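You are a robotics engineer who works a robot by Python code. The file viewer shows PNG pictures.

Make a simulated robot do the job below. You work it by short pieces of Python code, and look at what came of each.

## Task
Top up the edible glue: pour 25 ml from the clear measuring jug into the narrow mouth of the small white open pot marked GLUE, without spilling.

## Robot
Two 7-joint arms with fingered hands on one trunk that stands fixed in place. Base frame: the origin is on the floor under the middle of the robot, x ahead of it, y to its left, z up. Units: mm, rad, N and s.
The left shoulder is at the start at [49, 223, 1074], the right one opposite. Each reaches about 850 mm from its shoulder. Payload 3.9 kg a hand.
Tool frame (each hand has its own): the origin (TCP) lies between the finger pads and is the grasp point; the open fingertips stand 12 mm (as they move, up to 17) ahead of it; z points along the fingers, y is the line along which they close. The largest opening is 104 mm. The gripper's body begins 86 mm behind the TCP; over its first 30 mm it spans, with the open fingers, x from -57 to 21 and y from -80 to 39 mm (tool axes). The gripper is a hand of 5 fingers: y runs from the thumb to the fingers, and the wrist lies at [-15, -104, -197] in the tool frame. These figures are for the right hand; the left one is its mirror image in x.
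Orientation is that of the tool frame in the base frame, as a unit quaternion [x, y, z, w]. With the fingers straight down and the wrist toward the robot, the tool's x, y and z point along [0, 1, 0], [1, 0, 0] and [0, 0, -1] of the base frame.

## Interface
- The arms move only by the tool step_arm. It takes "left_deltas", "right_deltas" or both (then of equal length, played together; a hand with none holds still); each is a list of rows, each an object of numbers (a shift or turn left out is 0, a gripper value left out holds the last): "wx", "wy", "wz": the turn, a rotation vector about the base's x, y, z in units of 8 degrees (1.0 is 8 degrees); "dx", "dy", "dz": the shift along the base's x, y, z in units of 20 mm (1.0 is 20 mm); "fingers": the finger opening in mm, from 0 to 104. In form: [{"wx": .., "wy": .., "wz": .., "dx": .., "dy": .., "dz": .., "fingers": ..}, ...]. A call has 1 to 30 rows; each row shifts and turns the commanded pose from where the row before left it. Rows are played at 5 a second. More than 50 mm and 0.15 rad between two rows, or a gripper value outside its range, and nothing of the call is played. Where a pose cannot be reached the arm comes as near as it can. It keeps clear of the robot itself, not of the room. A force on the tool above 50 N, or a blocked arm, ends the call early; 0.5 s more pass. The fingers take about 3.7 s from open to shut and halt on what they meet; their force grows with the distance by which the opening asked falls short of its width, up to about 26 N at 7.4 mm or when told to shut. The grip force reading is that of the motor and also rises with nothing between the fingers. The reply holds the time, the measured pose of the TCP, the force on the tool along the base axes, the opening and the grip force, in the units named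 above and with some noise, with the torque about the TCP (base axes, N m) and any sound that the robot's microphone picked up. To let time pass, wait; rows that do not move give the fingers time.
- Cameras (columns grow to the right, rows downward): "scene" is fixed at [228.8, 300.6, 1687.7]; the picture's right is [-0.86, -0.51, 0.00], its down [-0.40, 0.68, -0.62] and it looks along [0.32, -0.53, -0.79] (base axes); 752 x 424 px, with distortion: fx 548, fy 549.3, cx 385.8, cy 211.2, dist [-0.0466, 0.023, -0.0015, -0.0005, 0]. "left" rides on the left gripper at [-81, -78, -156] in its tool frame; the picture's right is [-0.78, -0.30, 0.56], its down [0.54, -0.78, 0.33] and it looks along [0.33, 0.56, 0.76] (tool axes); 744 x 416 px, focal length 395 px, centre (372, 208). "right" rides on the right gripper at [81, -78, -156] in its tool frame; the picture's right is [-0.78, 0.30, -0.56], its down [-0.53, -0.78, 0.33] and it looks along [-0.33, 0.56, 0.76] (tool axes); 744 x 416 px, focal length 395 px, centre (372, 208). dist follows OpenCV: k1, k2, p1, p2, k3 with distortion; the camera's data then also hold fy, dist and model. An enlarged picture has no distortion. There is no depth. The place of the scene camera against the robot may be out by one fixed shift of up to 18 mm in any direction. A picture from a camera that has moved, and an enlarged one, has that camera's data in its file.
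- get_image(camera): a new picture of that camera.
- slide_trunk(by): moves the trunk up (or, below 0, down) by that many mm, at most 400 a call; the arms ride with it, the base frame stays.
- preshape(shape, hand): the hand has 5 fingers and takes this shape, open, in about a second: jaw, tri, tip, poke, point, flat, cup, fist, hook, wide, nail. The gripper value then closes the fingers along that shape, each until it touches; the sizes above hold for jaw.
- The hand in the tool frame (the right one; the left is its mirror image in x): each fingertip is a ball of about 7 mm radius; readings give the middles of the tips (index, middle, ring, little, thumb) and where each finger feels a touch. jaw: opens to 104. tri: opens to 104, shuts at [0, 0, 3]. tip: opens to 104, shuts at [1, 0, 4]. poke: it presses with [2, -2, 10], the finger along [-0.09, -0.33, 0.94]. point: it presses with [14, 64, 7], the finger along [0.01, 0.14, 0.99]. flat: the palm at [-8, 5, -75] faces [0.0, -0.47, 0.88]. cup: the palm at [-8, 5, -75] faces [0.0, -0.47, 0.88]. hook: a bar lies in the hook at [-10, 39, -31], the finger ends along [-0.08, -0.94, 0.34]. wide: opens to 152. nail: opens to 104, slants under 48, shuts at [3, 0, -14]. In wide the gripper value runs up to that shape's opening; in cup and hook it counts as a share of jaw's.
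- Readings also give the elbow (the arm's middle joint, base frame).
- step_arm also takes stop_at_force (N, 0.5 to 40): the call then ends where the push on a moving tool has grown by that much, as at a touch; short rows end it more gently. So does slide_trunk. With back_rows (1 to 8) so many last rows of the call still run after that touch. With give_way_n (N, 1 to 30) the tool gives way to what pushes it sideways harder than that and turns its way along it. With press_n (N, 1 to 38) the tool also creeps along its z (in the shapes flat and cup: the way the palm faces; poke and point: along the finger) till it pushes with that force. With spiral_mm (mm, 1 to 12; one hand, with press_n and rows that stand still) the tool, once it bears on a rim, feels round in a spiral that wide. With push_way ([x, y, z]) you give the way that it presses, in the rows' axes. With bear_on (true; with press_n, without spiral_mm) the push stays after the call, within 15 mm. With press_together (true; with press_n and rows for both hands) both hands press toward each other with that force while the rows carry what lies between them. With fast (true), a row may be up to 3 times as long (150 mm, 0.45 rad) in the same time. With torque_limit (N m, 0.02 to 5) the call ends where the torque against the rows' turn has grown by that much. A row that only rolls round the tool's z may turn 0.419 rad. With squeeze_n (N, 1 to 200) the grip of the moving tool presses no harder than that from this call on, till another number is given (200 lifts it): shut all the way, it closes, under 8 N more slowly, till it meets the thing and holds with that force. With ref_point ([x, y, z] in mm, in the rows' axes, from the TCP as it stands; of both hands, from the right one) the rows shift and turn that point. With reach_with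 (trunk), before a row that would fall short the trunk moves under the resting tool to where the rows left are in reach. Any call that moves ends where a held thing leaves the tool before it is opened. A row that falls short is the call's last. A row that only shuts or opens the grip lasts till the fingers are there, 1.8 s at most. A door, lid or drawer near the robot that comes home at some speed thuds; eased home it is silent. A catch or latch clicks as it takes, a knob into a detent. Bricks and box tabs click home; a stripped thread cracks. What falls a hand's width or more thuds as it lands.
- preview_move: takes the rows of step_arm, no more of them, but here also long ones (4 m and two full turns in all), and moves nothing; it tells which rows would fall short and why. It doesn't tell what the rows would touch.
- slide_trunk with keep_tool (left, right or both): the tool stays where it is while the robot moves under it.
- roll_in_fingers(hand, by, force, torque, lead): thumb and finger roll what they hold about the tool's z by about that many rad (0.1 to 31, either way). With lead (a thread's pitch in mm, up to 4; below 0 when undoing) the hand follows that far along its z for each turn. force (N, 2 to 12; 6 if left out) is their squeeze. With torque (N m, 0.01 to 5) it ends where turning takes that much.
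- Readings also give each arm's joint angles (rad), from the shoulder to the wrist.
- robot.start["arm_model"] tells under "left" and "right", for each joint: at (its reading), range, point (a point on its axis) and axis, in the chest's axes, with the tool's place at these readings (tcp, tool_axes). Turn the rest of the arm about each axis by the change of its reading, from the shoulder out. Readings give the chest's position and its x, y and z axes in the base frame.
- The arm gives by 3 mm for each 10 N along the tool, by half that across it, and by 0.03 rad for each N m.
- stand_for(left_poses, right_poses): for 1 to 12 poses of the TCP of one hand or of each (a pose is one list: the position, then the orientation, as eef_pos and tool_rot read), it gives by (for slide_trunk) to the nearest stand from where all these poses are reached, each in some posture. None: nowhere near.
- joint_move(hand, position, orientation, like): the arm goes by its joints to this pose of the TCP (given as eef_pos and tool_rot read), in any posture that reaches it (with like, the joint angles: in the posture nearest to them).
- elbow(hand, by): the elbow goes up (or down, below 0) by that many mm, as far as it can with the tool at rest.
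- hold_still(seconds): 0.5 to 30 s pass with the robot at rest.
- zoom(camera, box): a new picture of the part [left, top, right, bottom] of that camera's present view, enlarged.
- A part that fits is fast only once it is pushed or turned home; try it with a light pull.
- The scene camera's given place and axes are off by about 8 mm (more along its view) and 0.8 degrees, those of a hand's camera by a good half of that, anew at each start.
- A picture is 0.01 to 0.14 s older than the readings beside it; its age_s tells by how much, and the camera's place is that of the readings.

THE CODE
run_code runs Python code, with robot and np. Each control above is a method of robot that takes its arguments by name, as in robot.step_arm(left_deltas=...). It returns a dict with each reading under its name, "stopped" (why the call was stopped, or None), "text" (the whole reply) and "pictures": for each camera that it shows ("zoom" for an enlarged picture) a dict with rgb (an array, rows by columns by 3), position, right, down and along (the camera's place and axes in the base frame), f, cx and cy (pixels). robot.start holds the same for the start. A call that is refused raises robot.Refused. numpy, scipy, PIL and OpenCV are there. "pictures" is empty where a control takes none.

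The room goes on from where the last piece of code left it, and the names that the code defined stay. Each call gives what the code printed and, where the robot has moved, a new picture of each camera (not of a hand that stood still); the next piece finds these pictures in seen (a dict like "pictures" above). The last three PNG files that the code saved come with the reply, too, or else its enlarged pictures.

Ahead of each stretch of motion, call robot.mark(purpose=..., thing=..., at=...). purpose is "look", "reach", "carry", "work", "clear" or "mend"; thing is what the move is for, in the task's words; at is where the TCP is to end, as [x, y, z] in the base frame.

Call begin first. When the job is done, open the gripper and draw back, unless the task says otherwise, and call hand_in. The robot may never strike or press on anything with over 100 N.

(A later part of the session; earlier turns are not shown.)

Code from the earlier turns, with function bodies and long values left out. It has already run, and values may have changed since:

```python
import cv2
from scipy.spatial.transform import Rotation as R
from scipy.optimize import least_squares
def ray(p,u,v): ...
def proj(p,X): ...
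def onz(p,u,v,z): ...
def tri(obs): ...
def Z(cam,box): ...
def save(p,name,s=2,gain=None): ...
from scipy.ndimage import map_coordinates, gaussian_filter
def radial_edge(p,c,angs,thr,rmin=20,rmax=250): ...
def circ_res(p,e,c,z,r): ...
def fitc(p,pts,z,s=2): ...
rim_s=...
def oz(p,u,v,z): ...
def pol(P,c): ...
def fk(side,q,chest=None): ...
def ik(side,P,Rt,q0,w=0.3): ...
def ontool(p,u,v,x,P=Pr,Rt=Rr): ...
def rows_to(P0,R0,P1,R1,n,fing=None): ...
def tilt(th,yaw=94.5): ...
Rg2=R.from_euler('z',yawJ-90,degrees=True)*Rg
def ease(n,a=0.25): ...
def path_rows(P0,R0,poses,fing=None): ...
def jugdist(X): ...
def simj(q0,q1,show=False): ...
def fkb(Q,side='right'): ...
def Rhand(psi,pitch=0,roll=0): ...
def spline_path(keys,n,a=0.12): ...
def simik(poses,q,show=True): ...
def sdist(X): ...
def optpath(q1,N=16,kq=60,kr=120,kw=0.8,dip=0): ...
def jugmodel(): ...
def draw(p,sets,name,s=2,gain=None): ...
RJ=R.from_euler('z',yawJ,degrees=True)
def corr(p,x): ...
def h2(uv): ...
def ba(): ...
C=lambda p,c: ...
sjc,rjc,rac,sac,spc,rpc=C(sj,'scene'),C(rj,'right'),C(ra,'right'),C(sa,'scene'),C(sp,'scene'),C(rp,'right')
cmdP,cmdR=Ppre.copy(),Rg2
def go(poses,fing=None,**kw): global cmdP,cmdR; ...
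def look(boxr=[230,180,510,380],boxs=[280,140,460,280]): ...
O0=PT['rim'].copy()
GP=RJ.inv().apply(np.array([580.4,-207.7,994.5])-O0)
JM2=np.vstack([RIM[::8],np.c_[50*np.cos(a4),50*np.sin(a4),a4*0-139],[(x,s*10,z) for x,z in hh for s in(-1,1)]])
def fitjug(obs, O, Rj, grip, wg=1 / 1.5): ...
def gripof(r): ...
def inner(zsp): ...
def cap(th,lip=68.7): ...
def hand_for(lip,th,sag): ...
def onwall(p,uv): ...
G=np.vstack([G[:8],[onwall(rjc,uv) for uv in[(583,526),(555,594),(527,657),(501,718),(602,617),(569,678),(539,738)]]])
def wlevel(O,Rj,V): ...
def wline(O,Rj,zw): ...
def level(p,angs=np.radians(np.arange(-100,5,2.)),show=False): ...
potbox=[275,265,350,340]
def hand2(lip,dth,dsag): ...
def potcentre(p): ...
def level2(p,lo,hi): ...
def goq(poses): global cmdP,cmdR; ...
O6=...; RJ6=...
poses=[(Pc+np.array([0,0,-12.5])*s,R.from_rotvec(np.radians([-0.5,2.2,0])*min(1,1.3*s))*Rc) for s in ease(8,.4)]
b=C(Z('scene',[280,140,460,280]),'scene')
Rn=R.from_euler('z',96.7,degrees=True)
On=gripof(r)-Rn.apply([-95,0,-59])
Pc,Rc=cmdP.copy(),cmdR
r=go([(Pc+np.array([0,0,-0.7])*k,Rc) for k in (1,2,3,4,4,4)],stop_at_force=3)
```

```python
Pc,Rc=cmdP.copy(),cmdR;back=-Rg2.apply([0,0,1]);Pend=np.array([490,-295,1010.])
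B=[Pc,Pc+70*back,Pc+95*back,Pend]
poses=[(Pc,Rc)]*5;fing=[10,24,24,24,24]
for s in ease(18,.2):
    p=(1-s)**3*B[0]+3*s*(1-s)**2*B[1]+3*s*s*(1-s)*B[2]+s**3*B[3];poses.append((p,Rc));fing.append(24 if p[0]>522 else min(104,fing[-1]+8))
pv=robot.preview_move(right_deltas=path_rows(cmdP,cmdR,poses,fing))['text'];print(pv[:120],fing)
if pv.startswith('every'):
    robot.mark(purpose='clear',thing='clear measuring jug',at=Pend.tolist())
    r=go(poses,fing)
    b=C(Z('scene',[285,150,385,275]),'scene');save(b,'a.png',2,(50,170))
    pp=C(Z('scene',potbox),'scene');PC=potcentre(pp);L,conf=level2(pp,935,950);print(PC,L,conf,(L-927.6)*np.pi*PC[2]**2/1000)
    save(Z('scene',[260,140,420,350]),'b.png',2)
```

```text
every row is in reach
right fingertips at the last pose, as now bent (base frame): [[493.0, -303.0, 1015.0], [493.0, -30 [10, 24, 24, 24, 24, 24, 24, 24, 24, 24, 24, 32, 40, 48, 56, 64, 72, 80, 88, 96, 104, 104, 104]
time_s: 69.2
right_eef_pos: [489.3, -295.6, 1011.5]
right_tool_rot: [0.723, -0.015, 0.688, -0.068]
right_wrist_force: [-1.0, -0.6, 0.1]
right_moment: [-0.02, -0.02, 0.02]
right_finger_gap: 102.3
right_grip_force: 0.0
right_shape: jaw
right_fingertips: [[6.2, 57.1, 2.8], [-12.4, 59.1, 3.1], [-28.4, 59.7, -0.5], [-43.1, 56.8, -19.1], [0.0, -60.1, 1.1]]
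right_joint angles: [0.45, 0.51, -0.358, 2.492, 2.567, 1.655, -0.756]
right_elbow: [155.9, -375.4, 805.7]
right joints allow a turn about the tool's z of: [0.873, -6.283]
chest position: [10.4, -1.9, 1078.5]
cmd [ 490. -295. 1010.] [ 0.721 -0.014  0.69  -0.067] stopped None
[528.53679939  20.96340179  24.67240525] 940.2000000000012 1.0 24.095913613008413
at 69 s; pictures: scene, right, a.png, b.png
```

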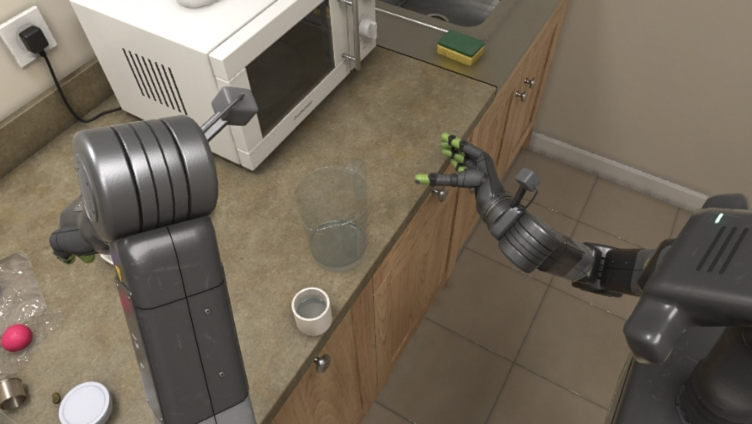

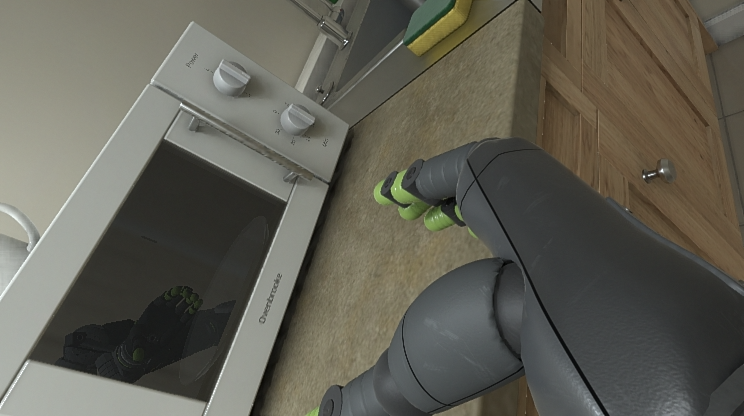

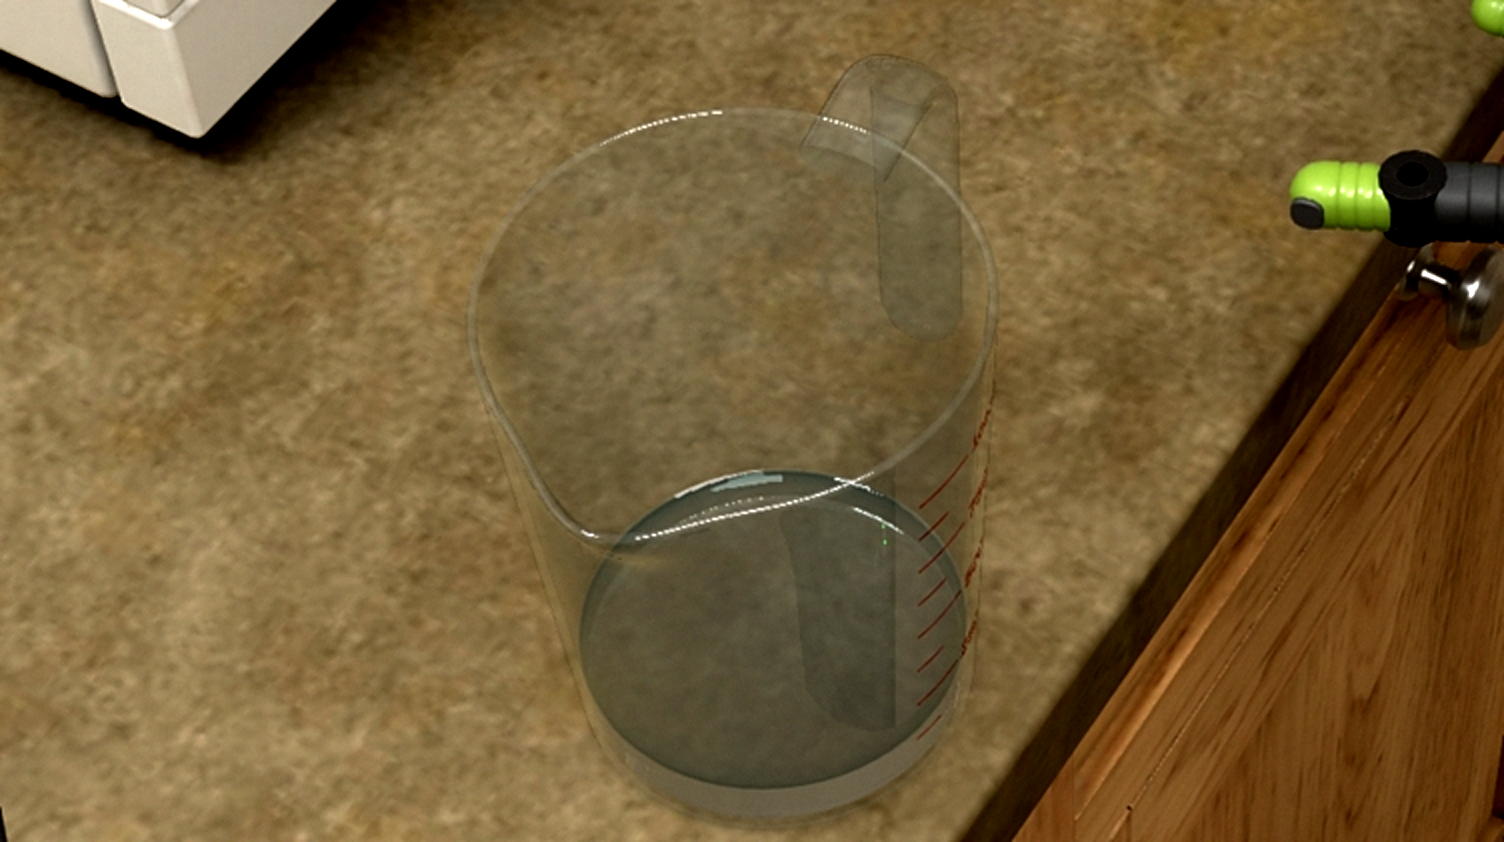

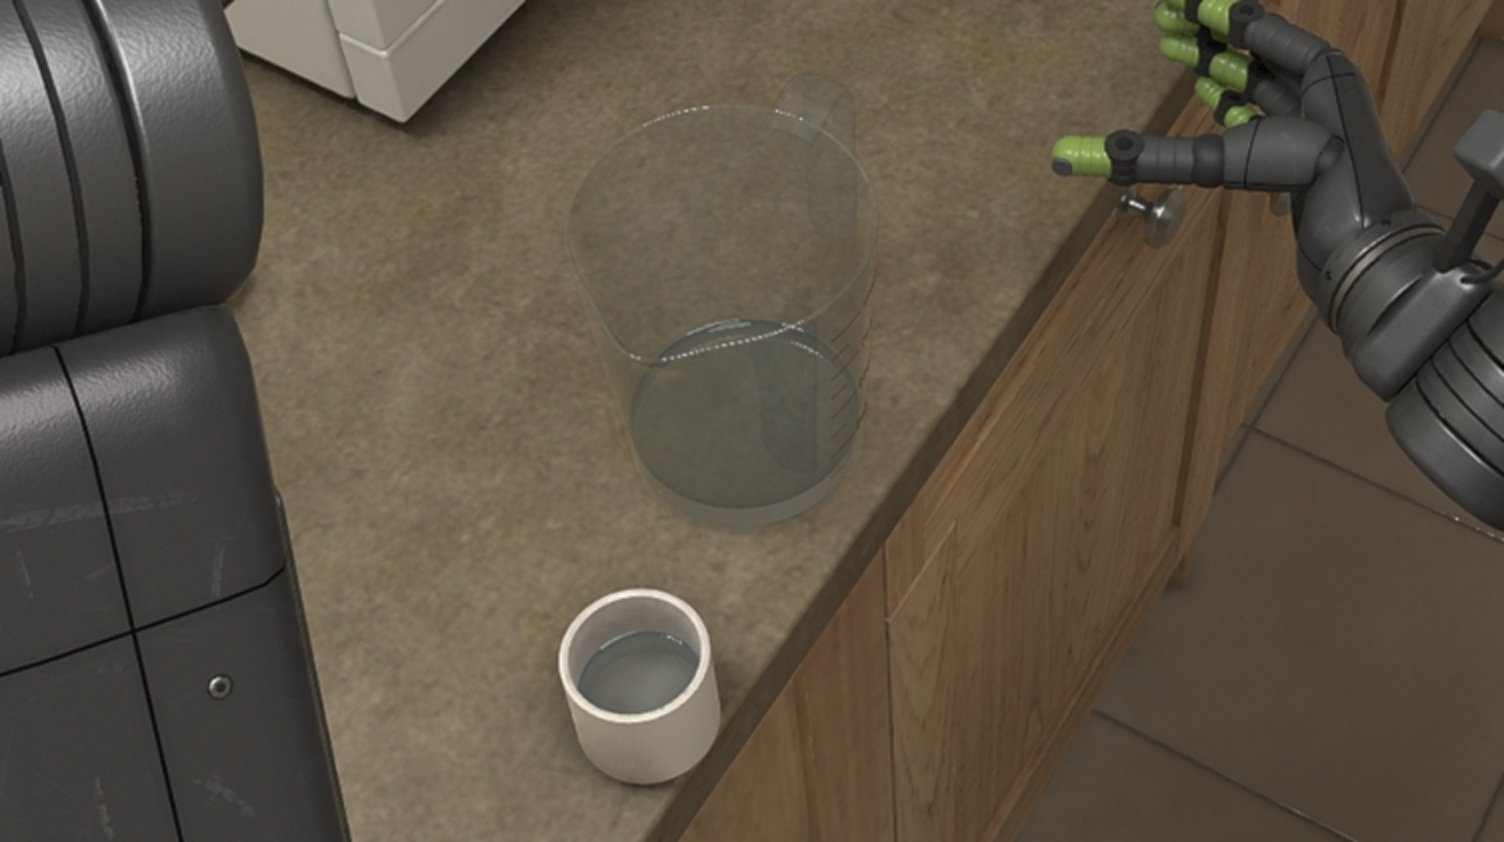

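```python
def juglevel(p,guess):
    im=cv2.GaussianBlur(p['rgb'].astype(np.float32),(0,0),0.6);g=im[...,0]
    red=im[...,0]-0.5*(im[...,1]+im[...,2])
    # jug place from the red graduation lines
    pts=[]
    for i in range(8):
        a0=np.arctan2(G[i,1],G[i,0]);rr_=np.hypot(*G[i,:2])
        for da in np.radians(np.linspace(0,17.5 if i%2==0 else 9.5,14)): pts.append([rr_*np.cos(a0+da),rr_*np.sin(a0+da),G[i,2]])
    c=proj(p,guess)[0];e=[]
    ch=red/(im.sum(2)/3+5)
    for a_ in np.radians(np.arange(0,360,4)):
        rs=np.arange(45,53,.05);uv=proj(p,guess+np.c_[rs*np.cos(a_),rs*np.sin(a_),0*rs])
        d=np.gradient(gaussian_filter(map_coordinates(ch,[uv[:,1],uv[:,0]],order=1),4));e.append(uv[d.argmax()])
    return np.array(e)
rim_f=[(471,320),(490,245),(540,185),(602,144),(660,122),(718,112),(822,119),(865,132),(950,190),(993,295),(970,385),(915,445),(870,474)]
cf=fitc(b,rim_f,O0[2]);c0=fitc(sjc,rim_s,O0[2]);print(cf,c0)
for p,c in((sjc,c0[0]),(b,cf[0])):
    e=juglevel(p,np.r_[c[:2],932]);s=least_squares(lambda x:circ_res(p,e,c[:2],x[0],x[1]),[933,48],loss='soft_l1',f_scale=.3);print(s.x)
save(Z('left',[620,220,744,400]),'a.png',1);save(pp,'b.png',1)
```

```text
(array([ 569.3, -110.5,   58.1]), np.float64(0.33)) (array([ 573.1, -113.9,   58.3]), np.float64(0.4))
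[934.63645583  48.79827942]
[931.4249101  48.649815 ]
at 69 s; pictures: a.png, b.png
```

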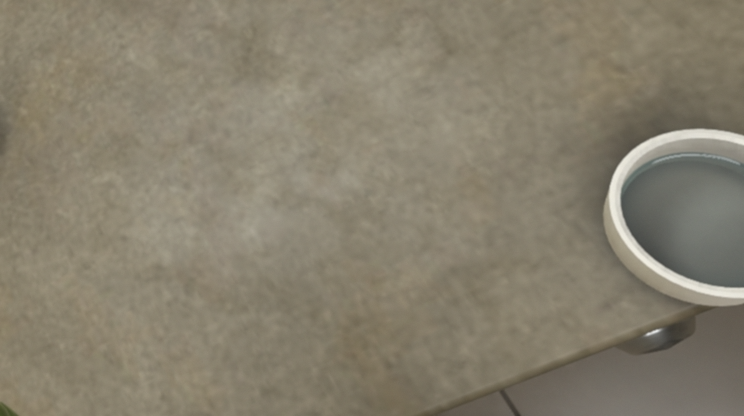

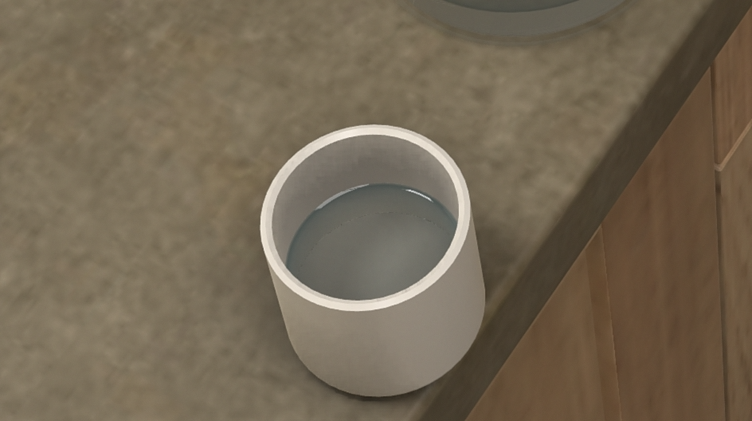

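Request:
hand_in()

```text
Handed in.
```

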